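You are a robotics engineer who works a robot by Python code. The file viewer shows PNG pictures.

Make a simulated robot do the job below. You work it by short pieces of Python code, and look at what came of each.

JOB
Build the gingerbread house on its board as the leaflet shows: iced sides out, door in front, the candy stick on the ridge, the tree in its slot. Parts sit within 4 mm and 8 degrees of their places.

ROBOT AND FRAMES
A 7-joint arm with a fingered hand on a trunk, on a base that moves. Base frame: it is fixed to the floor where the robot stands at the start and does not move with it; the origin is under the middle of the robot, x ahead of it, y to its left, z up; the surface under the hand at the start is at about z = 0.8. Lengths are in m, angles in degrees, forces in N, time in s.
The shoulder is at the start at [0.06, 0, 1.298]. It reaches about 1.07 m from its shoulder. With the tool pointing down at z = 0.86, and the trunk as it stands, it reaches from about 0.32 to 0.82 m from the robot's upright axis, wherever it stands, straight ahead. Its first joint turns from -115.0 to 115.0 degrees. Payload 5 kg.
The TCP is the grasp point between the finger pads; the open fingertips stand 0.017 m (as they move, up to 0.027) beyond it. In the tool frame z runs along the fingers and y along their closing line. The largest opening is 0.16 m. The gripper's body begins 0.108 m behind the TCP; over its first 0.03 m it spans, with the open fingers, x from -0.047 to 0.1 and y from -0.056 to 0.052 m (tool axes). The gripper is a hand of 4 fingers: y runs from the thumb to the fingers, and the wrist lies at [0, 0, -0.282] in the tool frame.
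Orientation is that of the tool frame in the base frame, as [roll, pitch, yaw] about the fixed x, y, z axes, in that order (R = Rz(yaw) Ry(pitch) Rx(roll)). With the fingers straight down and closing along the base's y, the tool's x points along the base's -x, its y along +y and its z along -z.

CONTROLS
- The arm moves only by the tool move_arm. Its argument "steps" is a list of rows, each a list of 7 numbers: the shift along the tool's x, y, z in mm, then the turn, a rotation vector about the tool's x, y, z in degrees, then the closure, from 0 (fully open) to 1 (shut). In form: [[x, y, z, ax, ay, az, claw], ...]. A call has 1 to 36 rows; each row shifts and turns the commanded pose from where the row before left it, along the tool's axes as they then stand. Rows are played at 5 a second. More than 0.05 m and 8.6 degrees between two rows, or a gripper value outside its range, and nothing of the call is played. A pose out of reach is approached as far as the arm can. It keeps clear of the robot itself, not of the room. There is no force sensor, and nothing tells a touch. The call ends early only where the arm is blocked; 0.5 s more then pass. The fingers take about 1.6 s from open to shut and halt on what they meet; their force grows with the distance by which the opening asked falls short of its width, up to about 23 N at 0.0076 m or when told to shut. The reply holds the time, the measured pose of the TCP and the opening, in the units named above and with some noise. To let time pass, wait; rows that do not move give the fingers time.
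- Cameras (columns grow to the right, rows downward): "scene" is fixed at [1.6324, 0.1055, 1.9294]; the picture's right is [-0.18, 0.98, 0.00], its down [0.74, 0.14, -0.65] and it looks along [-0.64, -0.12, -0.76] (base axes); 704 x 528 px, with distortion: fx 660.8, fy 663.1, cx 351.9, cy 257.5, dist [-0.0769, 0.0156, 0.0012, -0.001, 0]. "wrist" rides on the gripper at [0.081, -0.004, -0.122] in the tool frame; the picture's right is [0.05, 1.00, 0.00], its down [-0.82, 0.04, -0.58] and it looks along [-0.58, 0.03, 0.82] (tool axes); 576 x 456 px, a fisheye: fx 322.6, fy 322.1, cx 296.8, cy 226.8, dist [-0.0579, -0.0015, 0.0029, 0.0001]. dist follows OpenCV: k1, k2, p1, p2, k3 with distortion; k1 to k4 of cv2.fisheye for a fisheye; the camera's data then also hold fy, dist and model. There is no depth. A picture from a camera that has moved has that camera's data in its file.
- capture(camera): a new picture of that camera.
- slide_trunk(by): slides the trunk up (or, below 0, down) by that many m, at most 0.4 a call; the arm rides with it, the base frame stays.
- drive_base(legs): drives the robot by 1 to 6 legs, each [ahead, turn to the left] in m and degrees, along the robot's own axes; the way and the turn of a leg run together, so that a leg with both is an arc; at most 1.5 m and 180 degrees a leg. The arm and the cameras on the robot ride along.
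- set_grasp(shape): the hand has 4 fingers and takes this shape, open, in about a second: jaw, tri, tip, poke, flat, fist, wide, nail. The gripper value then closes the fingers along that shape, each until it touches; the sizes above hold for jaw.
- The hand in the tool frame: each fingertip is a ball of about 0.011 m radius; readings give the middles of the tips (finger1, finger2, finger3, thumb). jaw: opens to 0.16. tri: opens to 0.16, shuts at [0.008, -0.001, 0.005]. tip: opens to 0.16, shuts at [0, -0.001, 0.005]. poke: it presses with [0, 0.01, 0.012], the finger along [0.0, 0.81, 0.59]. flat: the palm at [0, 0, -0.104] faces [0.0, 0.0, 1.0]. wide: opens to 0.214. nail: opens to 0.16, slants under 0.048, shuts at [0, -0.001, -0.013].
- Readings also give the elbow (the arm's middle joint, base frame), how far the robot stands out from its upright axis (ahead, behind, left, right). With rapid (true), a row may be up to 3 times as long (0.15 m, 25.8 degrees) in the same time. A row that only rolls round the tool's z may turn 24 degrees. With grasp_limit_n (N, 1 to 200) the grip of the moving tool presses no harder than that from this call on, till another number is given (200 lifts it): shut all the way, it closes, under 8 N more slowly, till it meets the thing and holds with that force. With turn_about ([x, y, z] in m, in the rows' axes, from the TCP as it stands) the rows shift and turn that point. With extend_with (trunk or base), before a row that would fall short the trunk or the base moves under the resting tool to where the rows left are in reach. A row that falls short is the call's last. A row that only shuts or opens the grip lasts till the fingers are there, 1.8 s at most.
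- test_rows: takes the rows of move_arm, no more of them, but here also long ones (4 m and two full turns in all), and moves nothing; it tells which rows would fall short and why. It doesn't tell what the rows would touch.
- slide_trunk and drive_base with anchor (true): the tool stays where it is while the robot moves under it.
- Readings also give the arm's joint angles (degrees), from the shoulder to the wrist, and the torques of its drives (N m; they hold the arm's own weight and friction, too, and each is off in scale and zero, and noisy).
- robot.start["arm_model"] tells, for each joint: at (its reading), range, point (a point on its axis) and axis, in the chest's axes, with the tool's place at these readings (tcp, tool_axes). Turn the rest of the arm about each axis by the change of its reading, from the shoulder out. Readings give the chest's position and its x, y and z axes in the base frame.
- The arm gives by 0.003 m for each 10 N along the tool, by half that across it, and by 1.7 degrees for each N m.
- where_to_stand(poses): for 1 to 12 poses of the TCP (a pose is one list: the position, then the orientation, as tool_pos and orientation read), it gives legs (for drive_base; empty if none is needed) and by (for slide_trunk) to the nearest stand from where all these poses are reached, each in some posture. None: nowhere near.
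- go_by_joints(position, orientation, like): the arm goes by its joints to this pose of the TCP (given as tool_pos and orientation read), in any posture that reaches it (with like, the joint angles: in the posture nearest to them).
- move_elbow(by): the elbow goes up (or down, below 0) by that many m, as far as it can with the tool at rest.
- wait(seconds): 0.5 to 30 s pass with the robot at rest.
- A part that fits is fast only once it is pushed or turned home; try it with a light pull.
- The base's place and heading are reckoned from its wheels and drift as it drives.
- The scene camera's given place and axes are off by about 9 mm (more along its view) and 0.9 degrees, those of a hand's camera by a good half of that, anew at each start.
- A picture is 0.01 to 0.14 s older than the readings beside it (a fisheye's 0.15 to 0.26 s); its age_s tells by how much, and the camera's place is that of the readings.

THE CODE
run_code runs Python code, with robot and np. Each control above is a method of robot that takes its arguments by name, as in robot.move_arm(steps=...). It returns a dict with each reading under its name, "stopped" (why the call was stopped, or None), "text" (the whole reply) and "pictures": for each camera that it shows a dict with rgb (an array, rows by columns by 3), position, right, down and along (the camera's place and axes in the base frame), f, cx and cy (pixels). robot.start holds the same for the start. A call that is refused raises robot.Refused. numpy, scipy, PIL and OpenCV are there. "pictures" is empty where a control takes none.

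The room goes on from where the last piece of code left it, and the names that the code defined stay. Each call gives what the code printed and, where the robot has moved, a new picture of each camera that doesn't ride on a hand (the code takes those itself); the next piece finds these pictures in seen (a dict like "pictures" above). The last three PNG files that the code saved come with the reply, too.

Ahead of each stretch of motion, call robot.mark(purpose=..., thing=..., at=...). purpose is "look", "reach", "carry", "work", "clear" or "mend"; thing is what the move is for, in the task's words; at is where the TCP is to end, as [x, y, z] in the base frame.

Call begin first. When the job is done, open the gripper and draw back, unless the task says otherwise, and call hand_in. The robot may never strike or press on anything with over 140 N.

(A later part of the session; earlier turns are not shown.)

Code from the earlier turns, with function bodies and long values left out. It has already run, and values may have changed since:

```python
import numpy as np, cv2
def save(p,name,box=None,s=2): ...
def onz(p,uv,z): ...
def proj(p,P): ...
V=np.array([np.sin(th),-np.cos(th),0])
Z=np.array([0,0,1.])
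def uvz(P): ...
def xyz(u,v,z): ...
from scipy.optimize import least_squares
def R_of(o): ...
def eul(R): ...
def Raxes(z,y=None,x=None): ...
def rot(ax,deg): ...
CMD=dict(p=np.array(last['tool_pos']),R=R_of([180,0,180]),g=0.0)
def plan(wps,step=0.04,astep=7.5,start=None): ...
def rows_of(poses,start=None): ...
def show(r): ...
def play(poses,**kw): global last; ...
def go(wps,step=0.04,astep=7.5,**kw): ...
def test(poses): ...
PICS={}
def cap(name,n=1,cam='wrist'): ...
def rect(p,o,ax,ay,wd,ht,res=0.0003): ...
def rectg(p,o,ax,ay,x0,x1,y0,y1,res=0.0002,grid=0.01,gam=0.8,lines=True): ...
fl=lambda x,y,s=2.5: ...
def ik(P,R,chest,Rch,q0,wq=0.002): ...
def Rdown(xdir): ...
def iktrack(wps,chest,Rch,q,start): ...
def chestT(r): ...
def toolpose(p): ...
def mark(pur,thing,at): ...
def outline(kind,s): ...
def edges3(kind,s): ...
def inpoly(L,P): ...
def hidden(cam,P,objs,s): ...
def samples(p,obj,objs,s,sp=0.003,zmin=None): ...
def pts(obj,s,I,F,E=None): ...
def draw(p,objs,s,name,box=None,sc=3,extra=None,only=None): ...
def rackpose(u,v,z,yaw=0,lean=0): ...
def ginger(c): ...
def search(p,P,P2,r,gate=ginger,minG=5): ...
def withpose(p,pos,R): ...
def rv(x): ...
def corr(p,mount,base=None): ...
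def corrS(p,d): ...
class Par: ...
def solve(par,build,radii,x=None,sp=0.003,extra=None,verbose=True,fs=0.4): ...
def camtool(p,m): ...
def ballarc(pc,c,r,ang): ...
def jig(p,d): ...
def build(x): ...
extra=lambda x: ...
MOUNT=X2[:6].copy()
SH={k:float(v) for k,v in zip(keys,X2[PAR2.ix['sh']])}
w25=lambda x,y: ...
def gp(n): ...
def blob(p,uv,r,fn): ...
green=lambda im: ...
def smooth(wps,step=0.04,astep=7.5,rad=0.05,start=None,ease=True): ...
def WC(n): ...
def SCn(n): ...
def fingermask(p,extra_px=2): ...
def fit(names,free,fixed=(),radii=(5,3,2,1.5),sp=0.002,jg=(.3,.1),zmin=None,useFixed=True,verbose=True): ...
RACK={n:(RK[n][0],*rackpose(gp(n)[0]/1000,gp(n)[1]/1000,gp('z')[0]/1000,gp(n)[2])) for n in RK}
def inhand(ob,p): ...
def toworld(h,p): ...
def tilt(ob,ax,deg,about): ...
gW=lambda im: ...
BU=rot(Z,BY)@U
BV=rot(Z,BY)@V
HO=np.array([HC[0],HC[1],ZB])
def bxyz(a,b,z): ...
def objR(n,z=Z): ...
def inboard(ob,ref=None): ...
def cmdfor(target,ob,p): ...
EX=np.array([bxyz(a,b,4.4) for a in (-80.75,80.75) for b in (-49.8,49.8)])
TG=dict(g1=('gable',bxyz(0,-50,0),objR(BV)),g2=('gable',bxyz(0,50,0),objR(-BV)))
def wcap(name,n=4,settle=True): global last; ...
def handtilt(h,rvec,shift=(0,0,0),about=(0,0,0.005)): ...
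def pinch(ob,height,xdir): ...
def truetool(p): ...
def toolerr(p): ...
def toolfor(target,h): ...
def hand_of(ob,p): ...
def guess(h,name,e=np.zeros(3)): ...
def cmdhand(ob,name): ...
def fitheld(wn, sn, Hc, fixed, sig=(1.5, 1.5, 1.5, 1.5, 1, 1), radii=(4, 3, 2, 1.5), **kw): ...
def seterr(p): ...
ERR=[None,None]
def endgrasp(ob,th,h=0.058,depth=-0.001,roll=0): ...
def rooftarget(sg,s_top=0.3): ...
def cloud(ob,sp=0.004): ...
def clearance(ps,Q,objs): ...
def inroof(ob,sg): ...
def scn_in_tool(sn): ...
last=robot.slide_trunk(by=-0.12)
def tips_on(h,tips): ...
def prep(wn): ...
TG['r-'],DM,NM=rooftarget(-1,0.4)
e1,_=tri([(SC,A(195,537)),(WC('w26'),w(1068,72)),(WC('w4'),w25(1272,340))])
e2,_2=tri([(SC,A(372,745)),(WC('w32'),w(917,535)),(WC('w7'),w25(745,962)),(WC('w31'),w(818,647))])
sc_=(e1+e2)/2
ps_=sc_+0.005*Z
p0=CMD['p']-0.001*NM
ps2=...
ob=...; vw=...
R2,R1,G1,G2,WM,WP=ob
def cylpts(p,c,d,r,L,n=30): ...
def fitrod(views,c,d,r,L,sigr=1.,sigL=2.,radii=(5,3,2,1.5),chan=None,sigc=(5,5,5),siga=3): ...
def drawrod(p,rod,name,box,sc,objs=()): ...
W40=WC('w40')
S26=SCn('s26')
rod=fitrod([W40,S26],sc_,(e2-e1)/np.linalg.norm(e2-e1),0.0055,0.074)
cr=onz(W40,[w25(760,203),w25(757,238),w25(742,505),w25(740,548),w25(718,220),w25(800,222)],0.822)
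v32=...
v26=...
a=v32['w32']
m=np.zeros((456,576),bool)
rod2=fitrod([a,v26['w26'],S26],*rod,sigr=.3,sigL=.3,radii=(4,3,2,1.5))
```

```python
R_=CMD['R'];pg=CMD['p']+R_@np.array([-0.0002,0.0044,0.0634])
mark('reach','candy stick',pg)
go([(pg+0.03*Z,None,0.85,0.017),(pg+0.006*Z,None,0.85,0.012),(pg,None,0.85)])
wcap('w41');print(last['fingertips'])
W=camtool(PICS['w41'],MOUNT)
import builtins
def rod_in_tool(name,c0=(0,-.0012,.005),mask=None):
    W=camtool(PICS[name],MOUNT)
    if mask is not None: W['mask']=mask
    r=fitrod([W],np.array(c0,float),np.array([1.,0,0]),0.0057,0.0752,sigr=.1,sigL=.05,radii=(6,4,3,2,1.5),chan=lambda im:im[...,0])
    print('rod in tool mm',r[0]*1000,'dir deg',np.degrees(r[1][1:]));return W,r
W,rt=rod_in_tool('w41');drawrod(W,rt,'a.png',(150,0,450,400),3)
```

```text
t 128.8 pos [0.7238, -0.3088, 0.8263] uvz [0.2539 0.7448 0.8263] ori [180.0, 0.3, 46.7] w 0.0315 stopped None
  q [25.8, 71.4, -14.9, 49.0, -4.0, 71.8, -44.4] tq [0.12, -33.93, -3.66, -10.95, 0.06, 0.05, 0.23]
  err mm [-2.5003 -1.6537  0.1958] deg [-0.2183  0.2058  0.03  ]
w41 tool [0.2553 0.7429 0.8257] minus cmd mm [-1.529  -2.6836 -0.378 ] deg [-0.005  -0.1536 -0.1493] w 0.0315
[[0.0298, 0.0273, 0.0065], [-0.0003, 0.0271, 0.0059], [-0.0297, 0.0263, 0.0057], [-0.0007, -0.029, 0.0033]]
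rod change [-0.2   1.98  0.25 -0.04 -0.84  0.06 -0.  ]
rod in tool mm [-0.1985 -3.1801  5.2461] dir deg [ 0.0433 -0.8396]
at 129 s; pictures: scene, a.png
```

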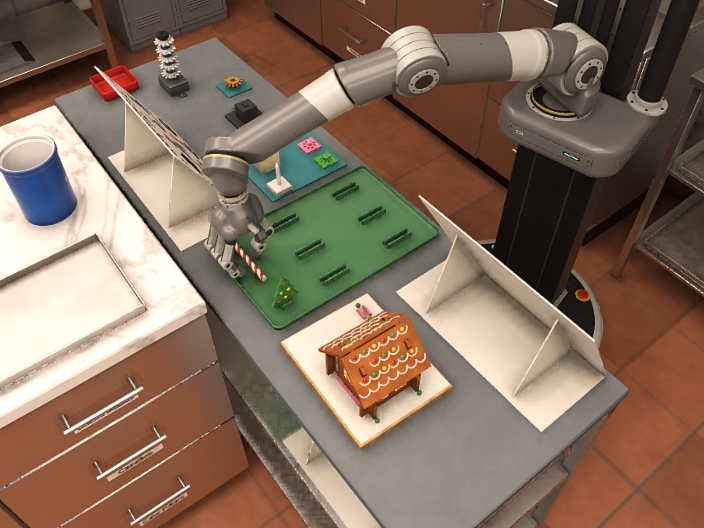

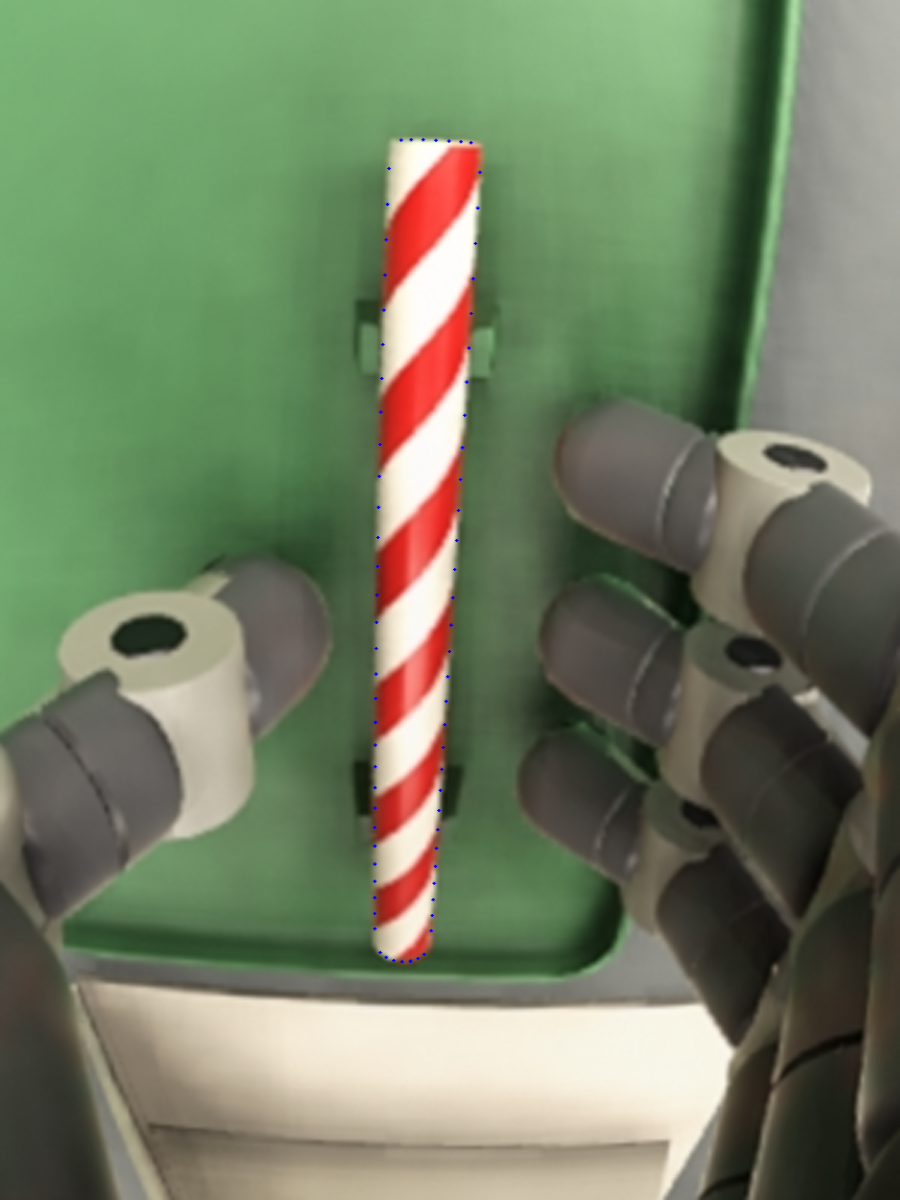

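```python
pg=CMD['p']+CMD['R']@np.array([0,-0.0012,-0.0028])
go([(pg,None,0.87),(None,None,1.0)],grasp_limit_n=8)
print(last['fingertips'])
wcap('w42',settle=False)
W,rt=rod_in_tool('w42',(0,-.002,.008))
def ridge(r=0.0056):
    # where the rod lies in the notch between the two roofs' top faces
    out=[]
    for b in (-60,60):
        Am=[];bb=[]
        for k,o,R in (R1,R2): Am.append(R[:,2]);bb.append(R[:,2]@(o+R[:,2]*(SH['rH']-0.3)/1000)+r)
        Am.append(BV);bb.append(BV@bxyz(0,b,0));out.append(np.linalg.solve(np.array(Am),np.array(bb)))
    return out
ra,rb=ridge();print(((np.array([ra,rb])-HO)@np.c_[BU,BV,Z]*1000).round(1))
RC=(ra+rb)/2-0.0003*BV
mark('carry','candy stick',RC+0.008*Z)
go([(CMD['p']+0.008*Z,None,1),(CMD['p']+0.025*Z,None,1,0.017)])
wcap('w43');print(last['fingertips'])
W,rt=rod_in_tool('w43',(0,-.002,.008));drawrod(W,rt,'a.png',(150,0,450,400),3)
```

```text
t 131.3 pos [0.7227, -0.3069, 0.8288] uvz [0.2546 0.7427 0.8288] ori [180.0, 0.3, 46.6] w 0.0088 stopped None
  q [25.7, 70.7, -14.8, 50.1, -3.9, 71.4, -44.4] tq [-0.31, -34.4, -3.49, -11.24, 0.13, 0.03, 0.16]
  err mm [-2.7275 -0.5771 -0.1042] deg [-0.2181  0.206  -0.07  ]
[[0.0301, 0.0139, 0.0059], [0.0001, 0.014, 0.0055], [-0.0305, 0.0137, 0.0064], [-0.0004, -0.0163, 0.0036]]
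w42 tool [0.2557 0.7428 0.8289] minus cmd mm [-1.1594 -1.5699  0.0022] deg [-0.1248 -0.2069 -0.16  ] w 0.0088
rod change [-0.42 -1.11 -1.14  0.09 -0.78  0.03 -0.  ]
rod in tool mm [-0.4208 -0.8924  6.8565] dir deg [-0.0866 -0.7762]
[[  0.5 -60.  139.3]
 [ -0.   60.  139.1]]
t 132.1 pos [0.7226, -0.3087, 0.8536] uvz [0.2532 0.7439 0.8536] ori [180.0, 0.3, 46.6] w 0.0083 stopped None
  q [25.6, 68.5, -15.1, 50.5, -4.8, 73.4, -45.1] tq [-0.18, -33.6, -3.66, -10.75, 0.07, 0.06, 0.19]
  err mm [-2.8275 -2.3771 -0.3042] deg [-0.2181  0.206  -0.07  ]
w43 tool [0.2547 0.7444 0.8528] minus cmd mm [-2.2019  0.0226 -1.1364] deg [ 0.0103 -0.2534 -0.0962] w 0.0083
[[0.0301, 0.0139, 0.0059], [0.0001, 0.014, 0.0055], [-0.0305, 0.0137, 0.0064], [-0.0004, -0.0163, 0.0036]]
rod change [-0.41 -1.01 -0.22  0.11 -1.16  0.05 -0.  ]
rod in tool mm [-0.4133 -0.9895  7.7832] dir deg [-0.1075 -1.158 ]
at 133 s; pictures: scene, a.png
```

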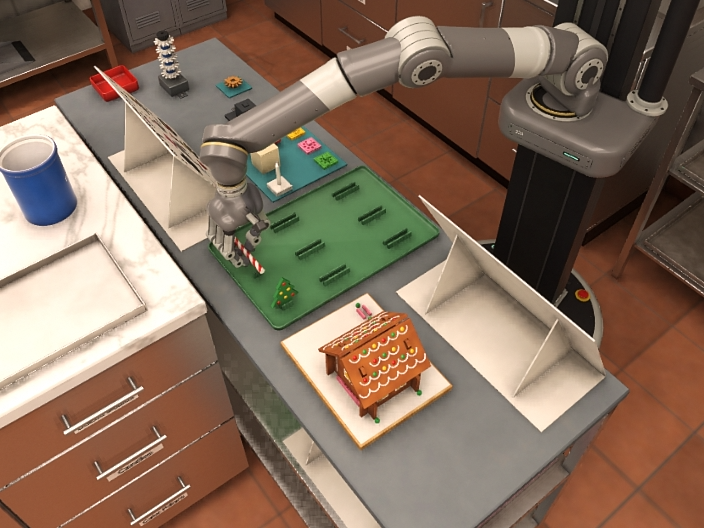

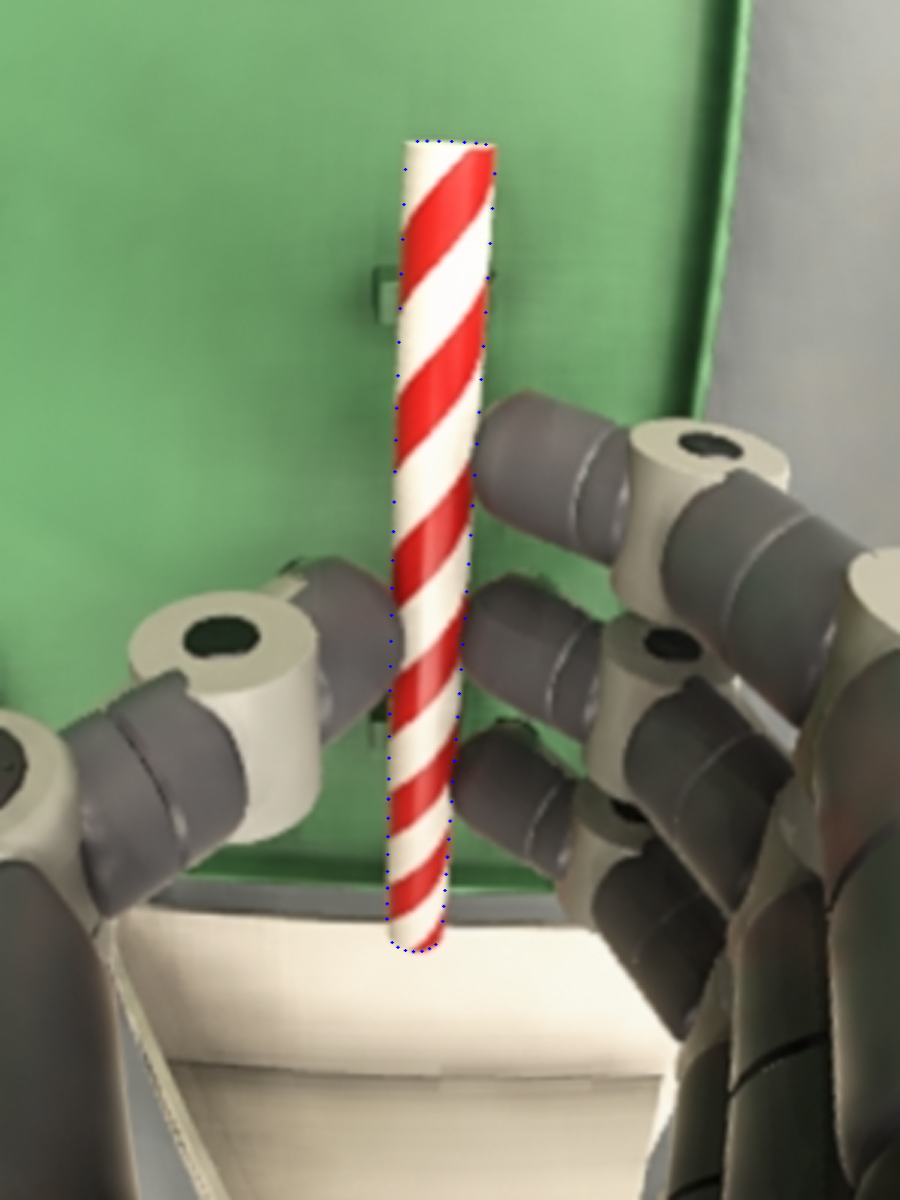

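```python
Rt=Rdown(-BV)@rv([-4.,0,0])@rv([0,-0.6,0]);pt=RC-Rt@rt[0]
print('tips z',(np.array(last['fingertips'])@Rt.T)[:,2],'rod dir',uvz(Rt@rt[1]))
ps=smooth([(CMD['p']+0.085*Z,rot(Z,15)@CMD['R'],1),(xyz(.42,.73,1.0),rot(Z,-40)@Rt,1),(pt+0.055*Z-0.03*BU,Rt,1),(pt+0.012*Z+xyz(.001,.001,0),Rt,1)],rad=0.025,step=0.035)
test(ps);play(ps)
wcap('w44');cap('s44',4,'scene');print(last['fingertips'])
W,rt=rod_in_tool('w44',rt[0])
ERR[:]=[xyz(-.001,-.001,.0),np.eye(3)];prep('w44')
ob,vw=fit(['w44'],[(*R1,[.3,.3,.3,.2,.2,.2]),(*R2,[.3,.3,.3,.2,.2,.2])],[G1,G2,WM,WP],radii=(5,4,3,2,1.5),jg=(2,.4),sp=0.003)
toolerr(vw['w44']);tp,tR=truetool(vw['w44']);rw=(tp+tR@rt[0],tR@rt[1],rt[2],rt[3])
print('rod ends in board',((np.array([rw[0]+k*0.075*rw[1] for k in (1,-1)])-HO)@np.c_[BU,BV,Z]*1000).round(1))
drawrod(vw['w44'],rw,'a.png',(60,0,520,400),3,ob+[G1,G2,WM,WP]);drawrod(SCn('s44'),rw,'b.png',(300,280,450,430),7)
```

```text
tips z [-0.0052 -0.0045 -0.0051 -0.0047] rod dir [ 0.0574 -0.9983  0.0096]
every row is in reach
fingertips at the last pose, as now bent (base frame): [[0.962, 0.049, 0.972], [0.983, 0.027, 0.972], [1.004, 0.006, 0.973], [0.961, 0.005, 0.972]]
t 136.3 pos [0.9732, 0.0177, 0.9776] uvz [0.6635 0.7122 0.9776] ori [176.0, 0.6, 134.7] w 0.0075 stopped None
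  q [3.6, 47.3, 5.5, 71.3, -19.7, 70.3, -93.3] tq [0.87, -29.52, 0.59, -11.01, 0.37, -0.05, 0.22]
  err mm [-2.3573 -0.0028  0.6094] deg [-0.0012 -0.0009  0.1084]
w44 tool [0.6626 0.7124 0.9768] minus cmd mm [-2.4254 -1.5578 -0.1714] deg [0.0278 0.1354 0.0427] w 0.0075
[[0.0301, 0.0139, 0.0059], [0.0001, 0.014, 0.0055], [-0.0305, 0.0137, 0.0064], [-0.0004, -0.0163, 0.0036]]
rod change [-0.62  0.02  0.12  0.02 -1.07 -0.    0.  ]
rod in tool mm [-1.0299 -1.0078  7.902 ] dir deg [-0.0218 -1.0666]
view 0 396 med 0.24; 
  0 [-0.27  0.06  0.23  0.03 -0.15  0.19] sd [0.15 0.22 0.25 0.15 0.14 0.14]
  1 [-0.57  0.34 -0.02 -0.09 -0.08 -0.  ] sd [0.15 0.24 0.23 0.15 0.14 0.13]
  w44 [-1.69  0.51  0.48  0.08  0.13  0.01] sd [0.21 0.19 0.29 0.13 0.14 0.11]
true tool minus cmd [-1.7472 -2.5979  0.477 ] [ 0.1549 -0.0254  0.0115]
rod ends in board [[ -0.7 -76.2 152.3]
 [ -0.5  73.7 150.7]]
at 137 s; pictures: scene, a.png, b.png
```

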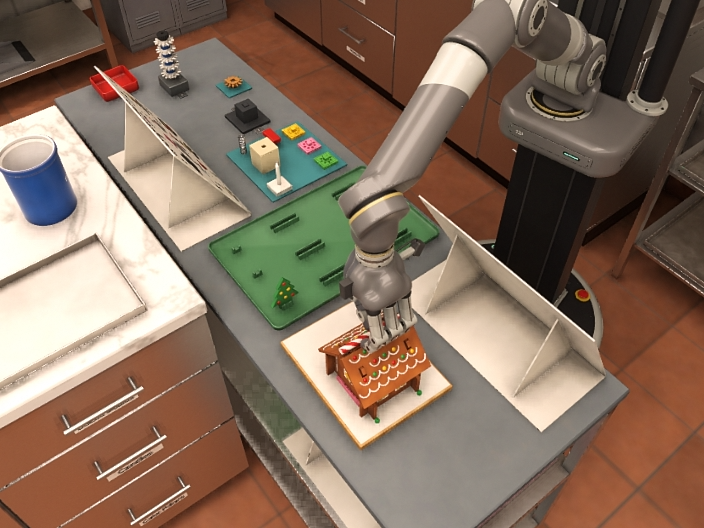

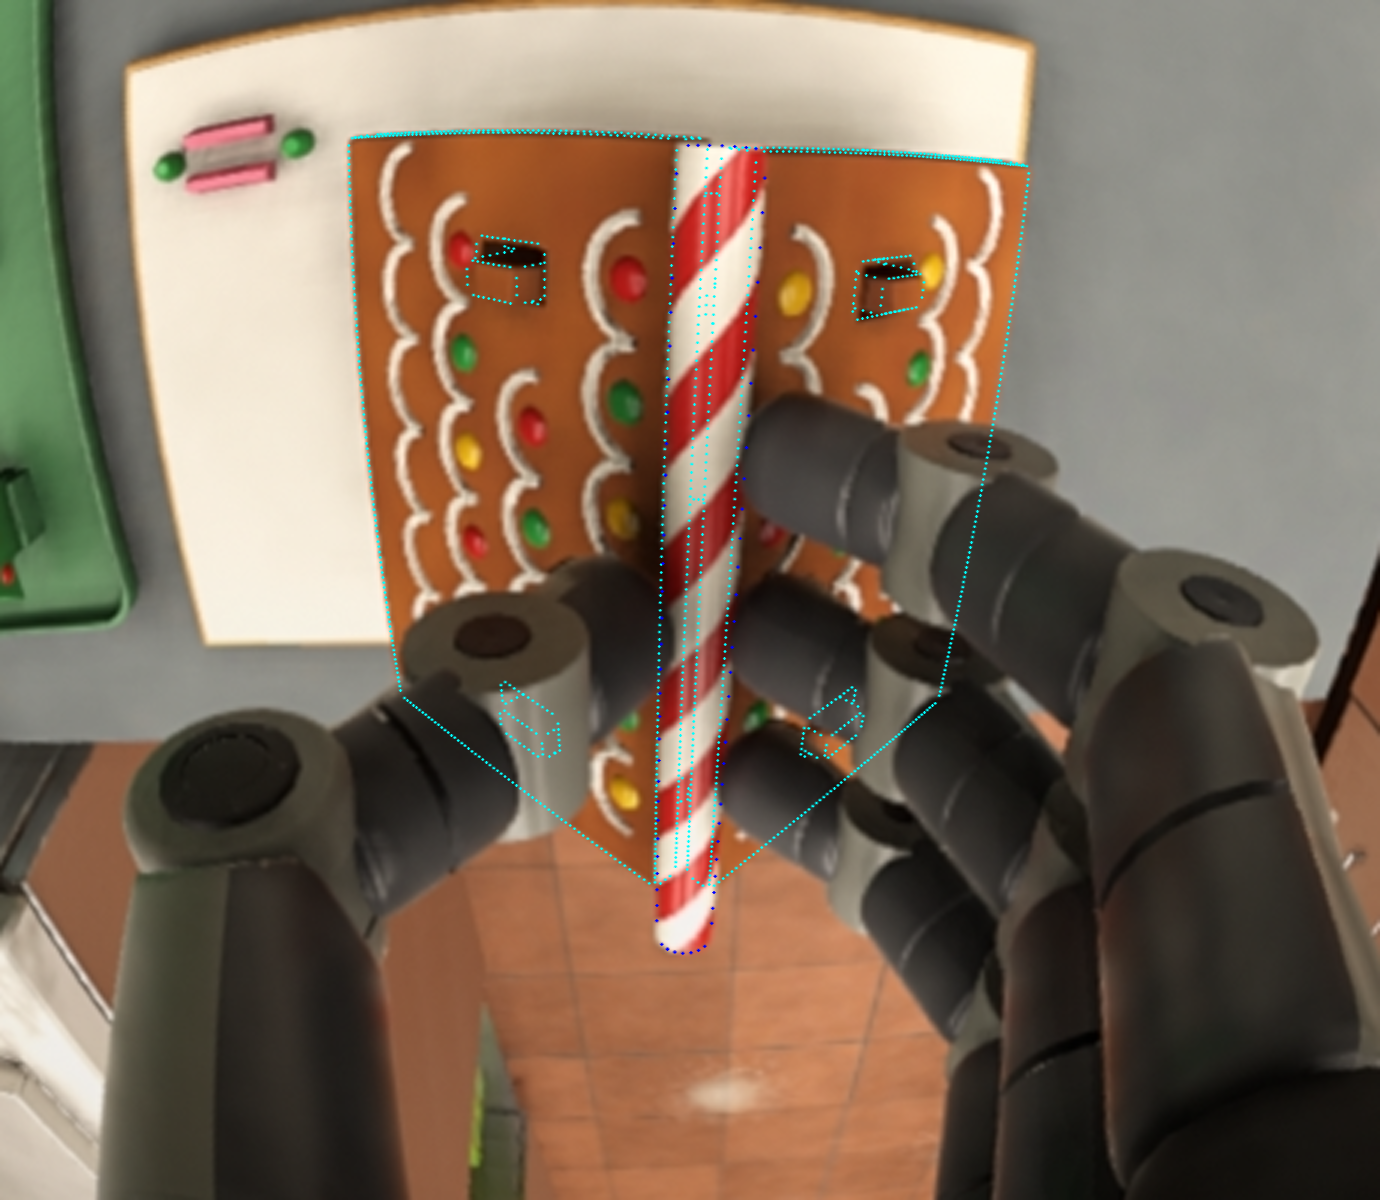

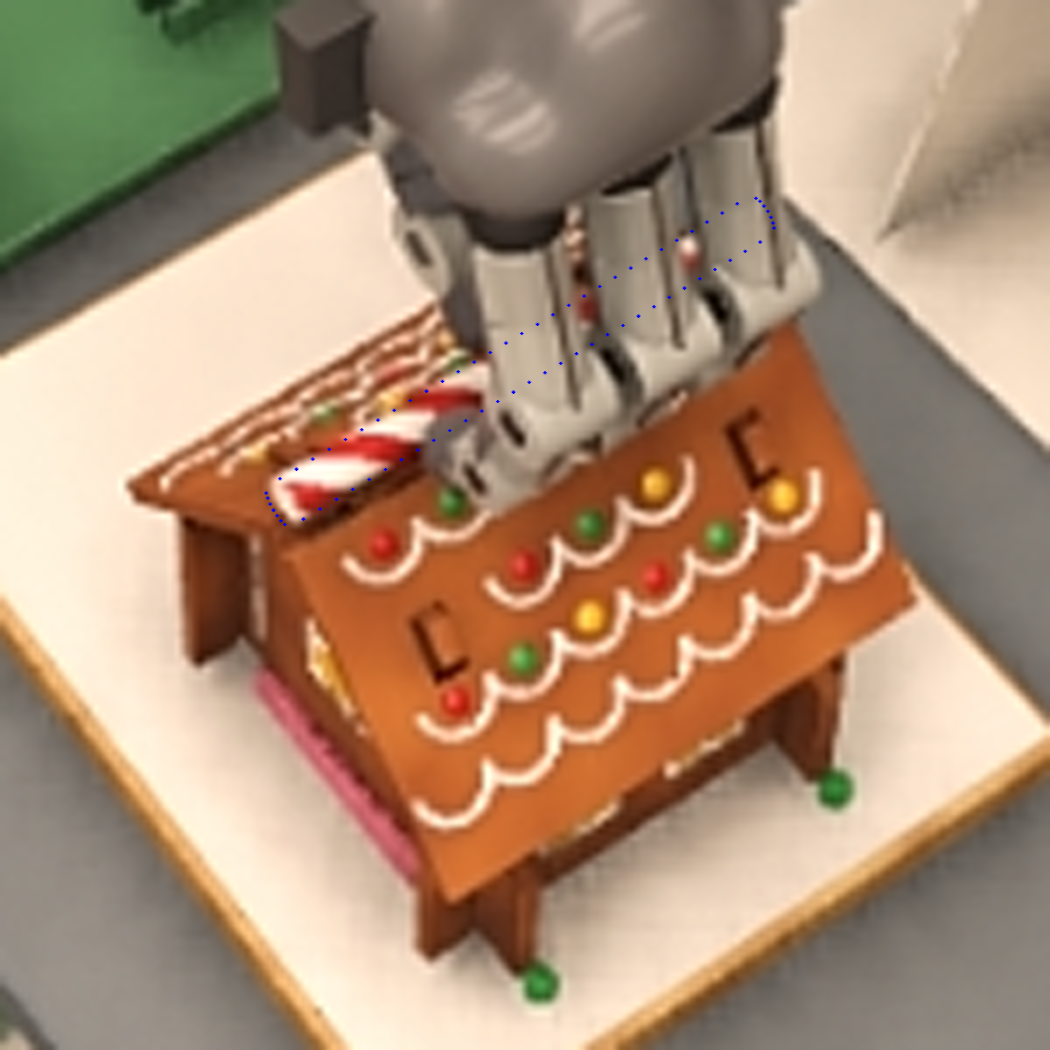

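```python
seterr(vw['w44'])
pt=CMD['p']+0.0008*BU+0.0010*BV-0.0113*Z
go([(pt+0.004*Z,None,1,0.004),(pt,None,1,0.002)])
wcap('w45');cap('s45',4,'scene');print(last['fingertips'])
W,rt=rod_in_tool('w45',rt[0]);prep('w45')
ob,vw=fit(['w45'],[(*R1,[.3,.3,.3,.2,.2,.2]),(*R2,[.3,.3,.3,.2,.2,.2])],[G1,G2,WM,WP],radii=(4,3,2,1.5),jg=(2,.4),sp=0.003)
toolerr(vw['w45']);tp,tR=truetool(vw['w45']);rw=(tp+tR@rt[0],tR@rt[1],rt[2],rt[3])
print('rod ends in board',((np.array([rw[0]+k*0.075*rw[1] for k in (1,-1)])-HO)@np.c_[BU,BV,Z]*1000).round(1))
save(PICS['w45'],'a.png',(60,0,520,400),3);drawrod(SCn('s45'),rw,'b.png',(300,280,450,430),7)
```

```text
t 137.9 pos [0.9741, 0.0172, 0.968] uvz [0.6637 0.7132 0.968 ] ori [175.8, 0.5, 134.6] w 0.0075 stopped None
  q [3.7, 48.2, 5.6, 71.3, -19.3, 69.2, -93.0] tq [1.46, -28.58, -0.41, -9.86, -0.05, -0.12, 0.15]
  err mm [-2.7291 -0.3532  2.3094] deg [ 0.2104 -0.0731  0.0103]
w45 tool [0.6651 0.7147 0.9686] minus cmd mm [-0.7472 -0.2926  2.8777] deg [-0.0646  0.2463 -0.0345] w 0.0075
[[0.0301, 0.0139, 0.0059], [0.0001, 0.014, 0.0055], [-0.0305, 0.0137, 0.0064], [-0.0007, -0.0165, 0.0036]]
rod change [-0.1  -0.32  3.93 -0.48  1.8  -0.04 -0.  ]
rod in tool mm [-1.1346 -0.6898 11.8342] dir deg [0.4784 1.7945]
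view 0 390 med 0.22; 
  0 [-0.13 -0.05  0.29  0.2  -0.08  0.17] sd [0.15 0.21 0.25 0.15 0.14 0.14]
  1 [-0.54  0.35 -0.15 -0.05 -0.11  0.04] sd [0.15 0.24 0.22 0.14 0.13 0.13]
  w45 [-0.13 -0.06  1.22  0.26 -0.1   0.05] sd [0.19 0.18 0.28 0.13 0.14 0.11]
true tool minus cmd [-1.8765 -2.6515  1.6879] [0.2551 0.2397 0.0667]
rod ends in board [[  1.5 -75.1 134.8]
 [ -0.1  74.8 140.3]]
at 138 s; pictures: scene, a.png, b.png
```

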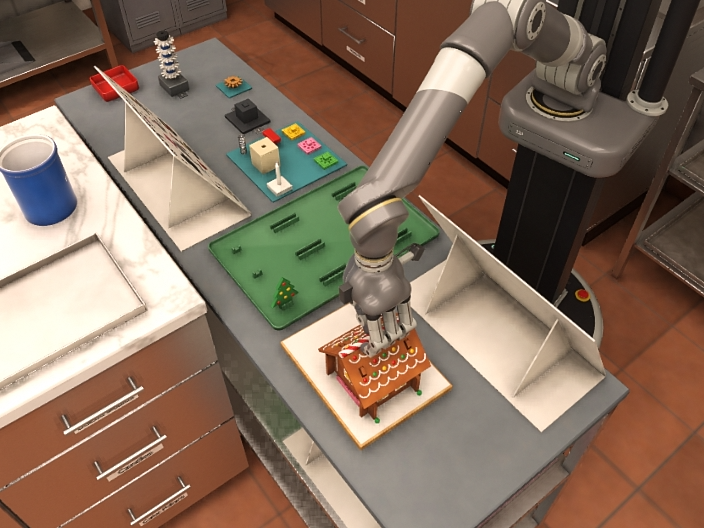

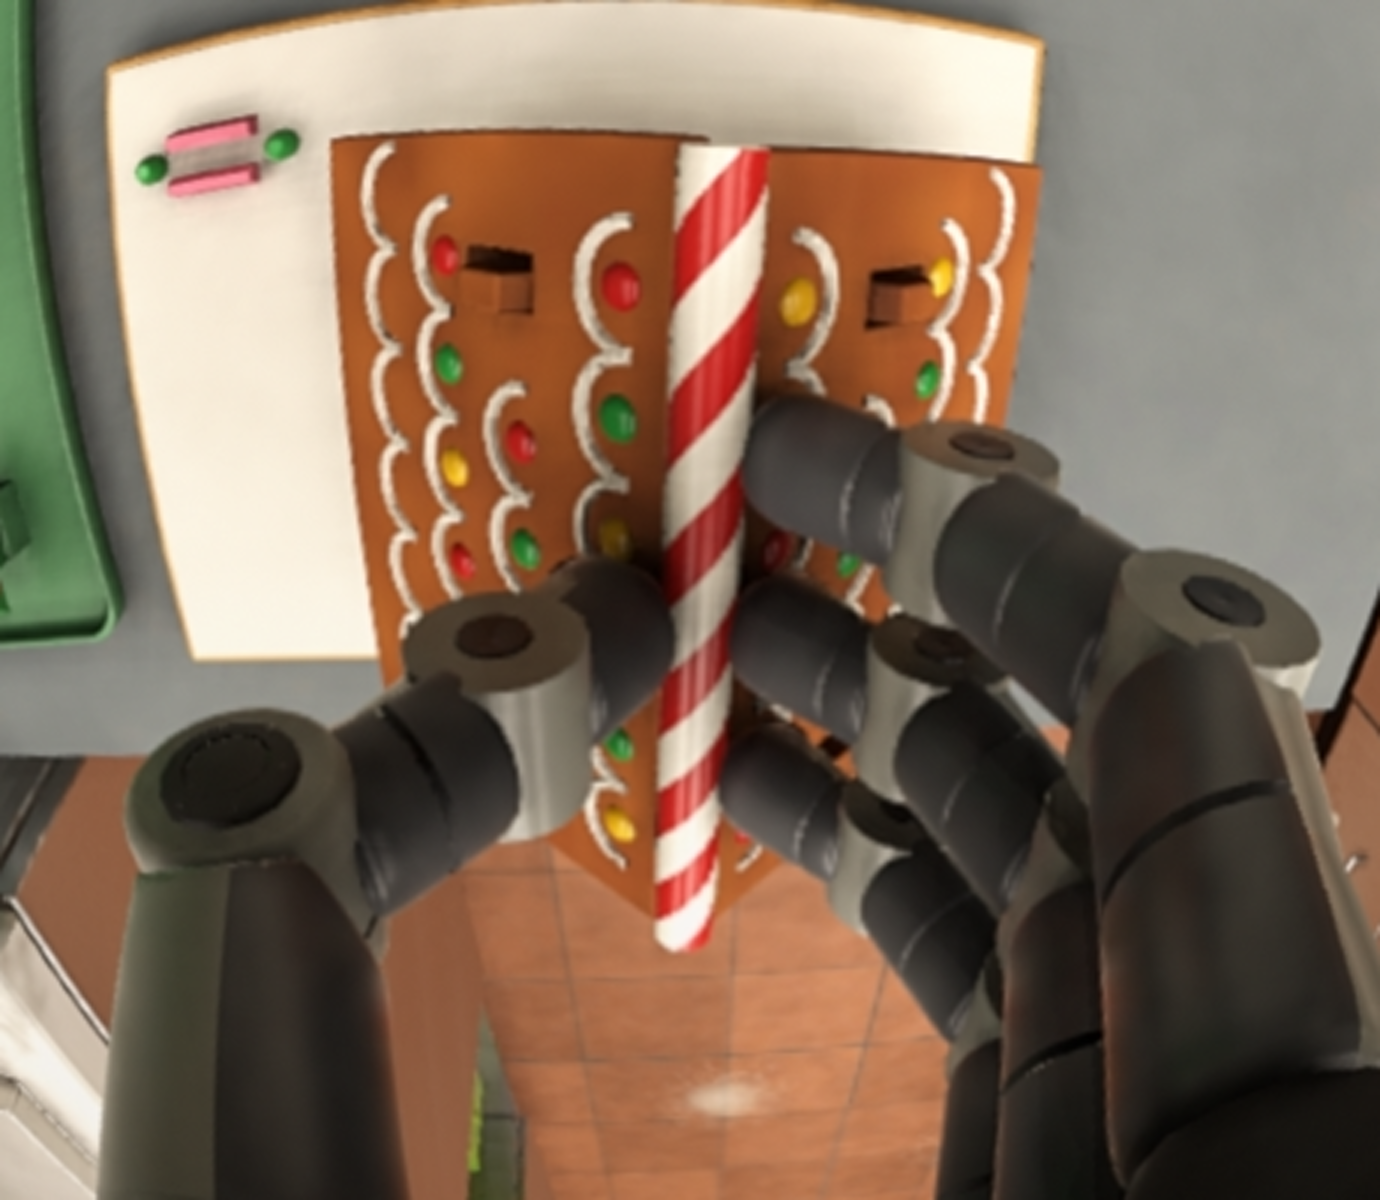

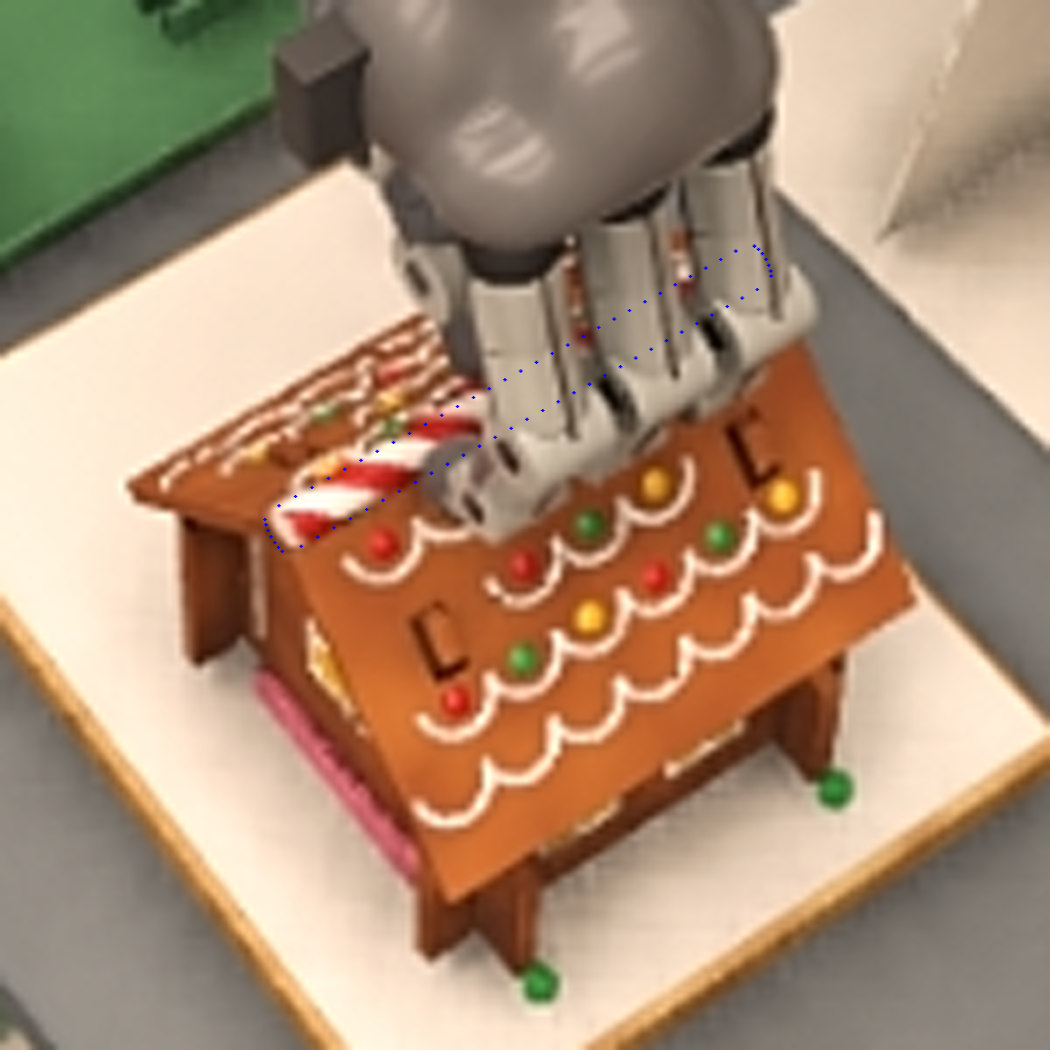

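```python
mark('clear','candy stick',CMD['p']+0.05*Z)
go([(None,None,0.84)])
wcap('w46',settle=False);cap('s46',4,'scene');print(last['fingertips'])
prep('w46')
ob,vw=fit(['w46','s46'],[(*R1,[.3,.3,.3,.2,.2,.2]),(*R2,[.3,.3,.3,.2,.2,.2])],[G1,G2,WM,WP],radii=(4,3,2,1.5),jg=(2,.4),sp=0.003)
toolerr(vw['w46'])
candy=lambda im:np.clip(2.2*im[...,2]/(im[...,0]+20)*120,0,255)+np.clip((0.36*im[...,0]-im[...,1])*4,0,120)
rw=fitrod([vw['w46'],vw['s46']],RC,-BV,0.0057,0.0752,sigr=.1,sigL=.1,radii=(3,2,1.5),chan=lambda im:im[...,2],sigc=(3,1,1),siga=.5)
print('rod ends in board',((np.array([rw[0]+k*0.075*rw[1] for k in (1,-1)])-HO)@np.c_[BU,BV,Z]*1000).round(1))
drawrod(vw['w46'],rw,'a.png',(60,0,520,400),3);drawrod(vw['s46'],rw,'b.png',(300,280,450,430),7)
```

```text
t 139.8 pos [0.9752, 0.0176, 0.9663] uvz [0.6647 0.7138 0.9663] ori [175.8, 0.6, 134.6] w 0.0332 stopped None
  q [3.7, 48.2, 5.6, 71.5, -19.3, 68.9, -92.9] tq [-0.18, -30.87, 0.43, -11.36, 0.31, 0.06, 0.2]
  err mm [-1.6291  0.0468  0.6094] deg [ 0.1392 -0.1433  0.0105]
w46 tool [0.6633 0.7127 0.9667] minus cmd mm [-2.4782 -2.2679  0.9624] deg [-0.0685  0.0942 -0.0545] w 0.0332
[[0.0305, 0.0287, 0.0058], [0.0003, 0.0269, 0.0068], [-0.0302, 0.027, 0.0064], [0.0002, -0.0305, 0.0042]]
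view 0 402 med 0.26; view 1 648 med 0.17; 
  0 [-0.05  0.09  0.2   0.09 -0.08  0.19] sd [0.12 0.2  0.17 0.14 0.11 0.13]
  1 [-0.67  0.34  0.16 -0.25 -0.05  0.02] sd [0.13 0.17 0.22 0.12 0.13 0.11]
  w46 [-0.86 -0.91 -0.15  0.23 -0.05  0.02] sd [0.16 0.16 0.24 0.13 0.13 0.09]
  s46 [-0.14 -0.08  0.05  0.   -0.   -0.  ] sd [0.19 0.11 0.26 0.02 0.02 0.02]
true tool minus cmd [-2.9977 -2.6249  0.3255] [0.2736 0.1808 0.034 ]
rod change [ 0.03 -0.06  1.13  0.11  0.14  0.08 -0.04]
rod ends in board [[  0.3 -75.3 140.5]
 [  0.   74.7 140.1]]
at 140 s; pictures: scene, a.png, b.png
```

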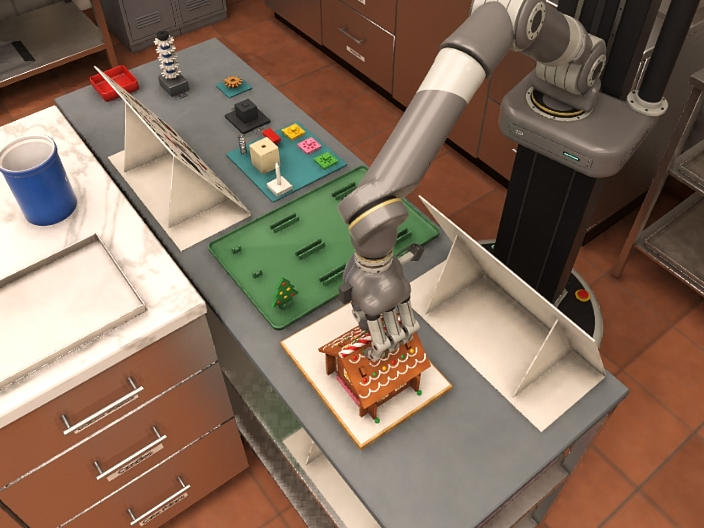

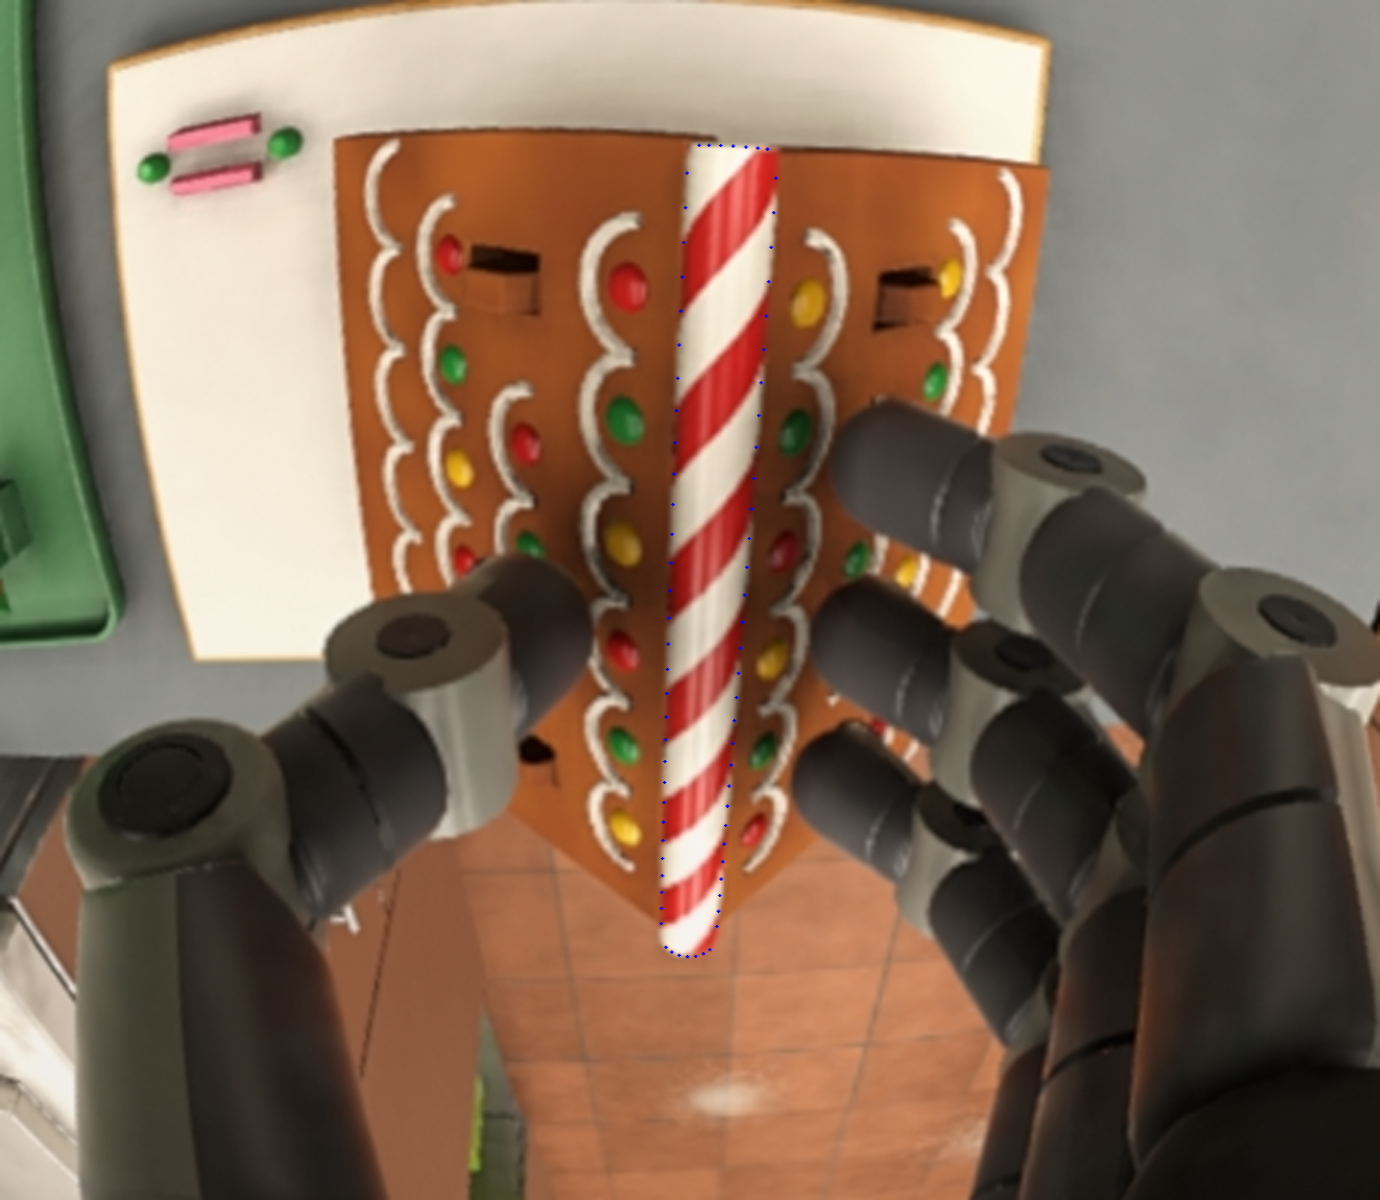

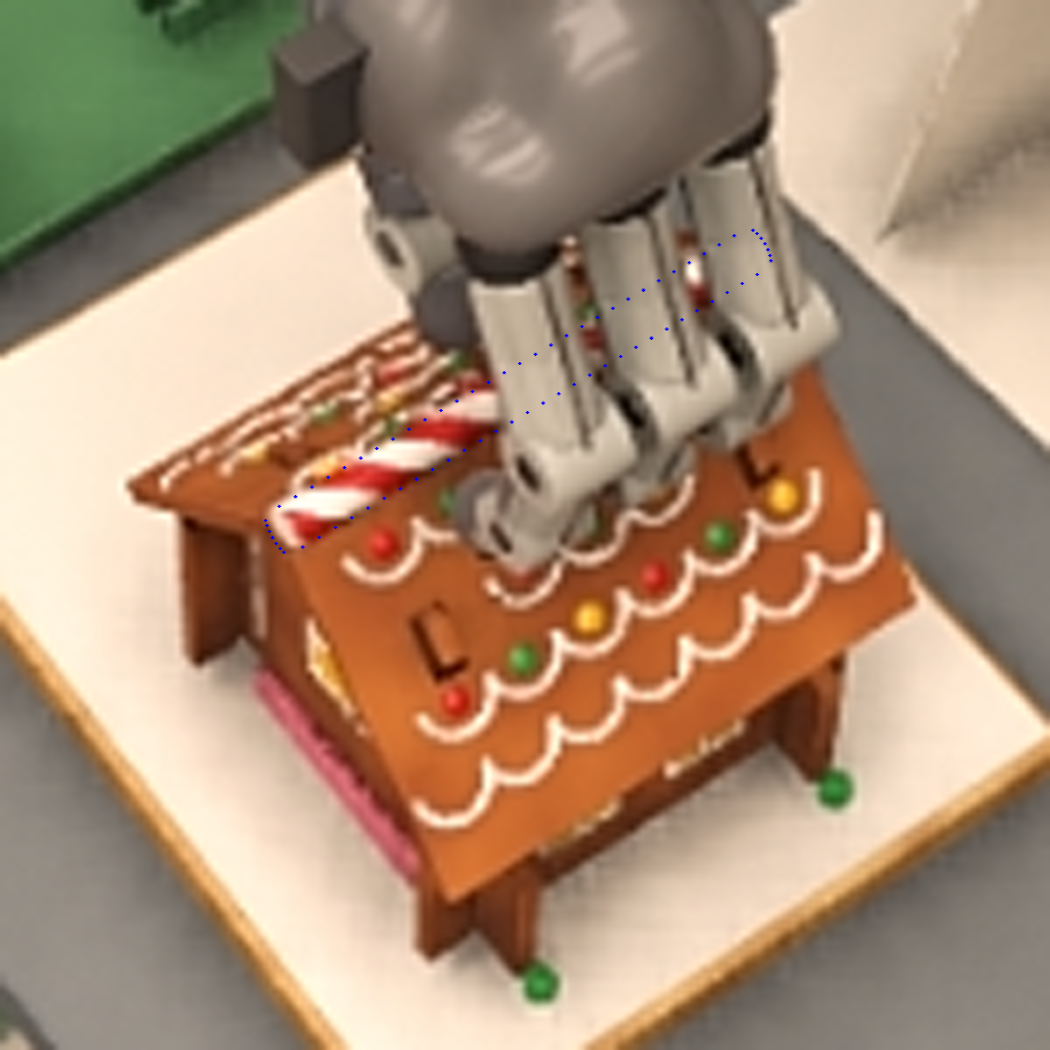

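```python
ROD=rw;R1,R2=ob;HOUSE=[G1,G2,WM,WP,R1,R2]
_outline=outline
def outline(kind,s):
    if kind!='tree': return _outline(kind,s)
    h=[(15,0),(15,19),(32.5,19),(19,44),(24.5,44),(11,66),(15.5,66)]
    return [np.array(h+[(0,88)]+[(-x,z) for x,z in h[::-1]],float)/1000]
o,R=RACK['r2'][1:];TREE=('tree',o+0.129*R[:,0],R)
pg,Rg=pinch(TREE,0.057,-V);p0=CMD['p'].copy()
mark('reach','tree',pg)
ps=smooth([(p0+0.04*Z,None,0.84),(xyz(.45,.737,0.985),Rg,0.83),(pg+0.065*Z+xyz(.0015,.002,0),Rg,0.83)],rad=0.02,step=0.035)
test(ps);play(ps)
wcap('w47');cap('s47',6,'scene');print(last['fingertips'])
ERR[:]=[xyz(-.002,-.002,0),np.eye(3)];prep('w47')
draw(WC('w47'),[TREE]+HOUSE,SH,'a.png',None,2.5);drawrod(SCn('s47'),ROD,'b.png',(250,250,450,440),6,[TREE])
```

```text
every row is in reach
fingertips at the last pose, as now bent (base frame): [[0.82, -0.152, 0.928], [0.842, -0.173, 0.927], [0.863, -0.193, 0.928], [0.803, -0.215, 0.926]]
t 142.4 pos [0.8232, -0.1945, 0.932] uvz [0.4054 0.7424 0.932 ] ori [176.0, -0.3, 136.7] w 0.0346 stopped None
  q [24.8, 55.3, 5.3, 63.3, -21.0, 73.4, -118.2] tq [-0.48, -32.34, 0.43, -10.75, 0.37, 0.04, 0.22]
  err mm [-1.9    -2.58    0.2344] deg [ 0.2057  0.2184 -0.0279]
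w47 tool [0.4058 0.7421 0.9335] minus cmd mm [-2.7233  0.0058  1.7264] deg [ 0.2592 -0.1519  0.1619] w 0.0346
[[0.0304, 0.0293, 0.0066], [0.0009, 0.0271, 0.007], [-0.0297, 0.0282, 0.0058], [0.0003, -0.0304, 0.0043]]
at 143 s; pictures: scene, a.png, b.png
```

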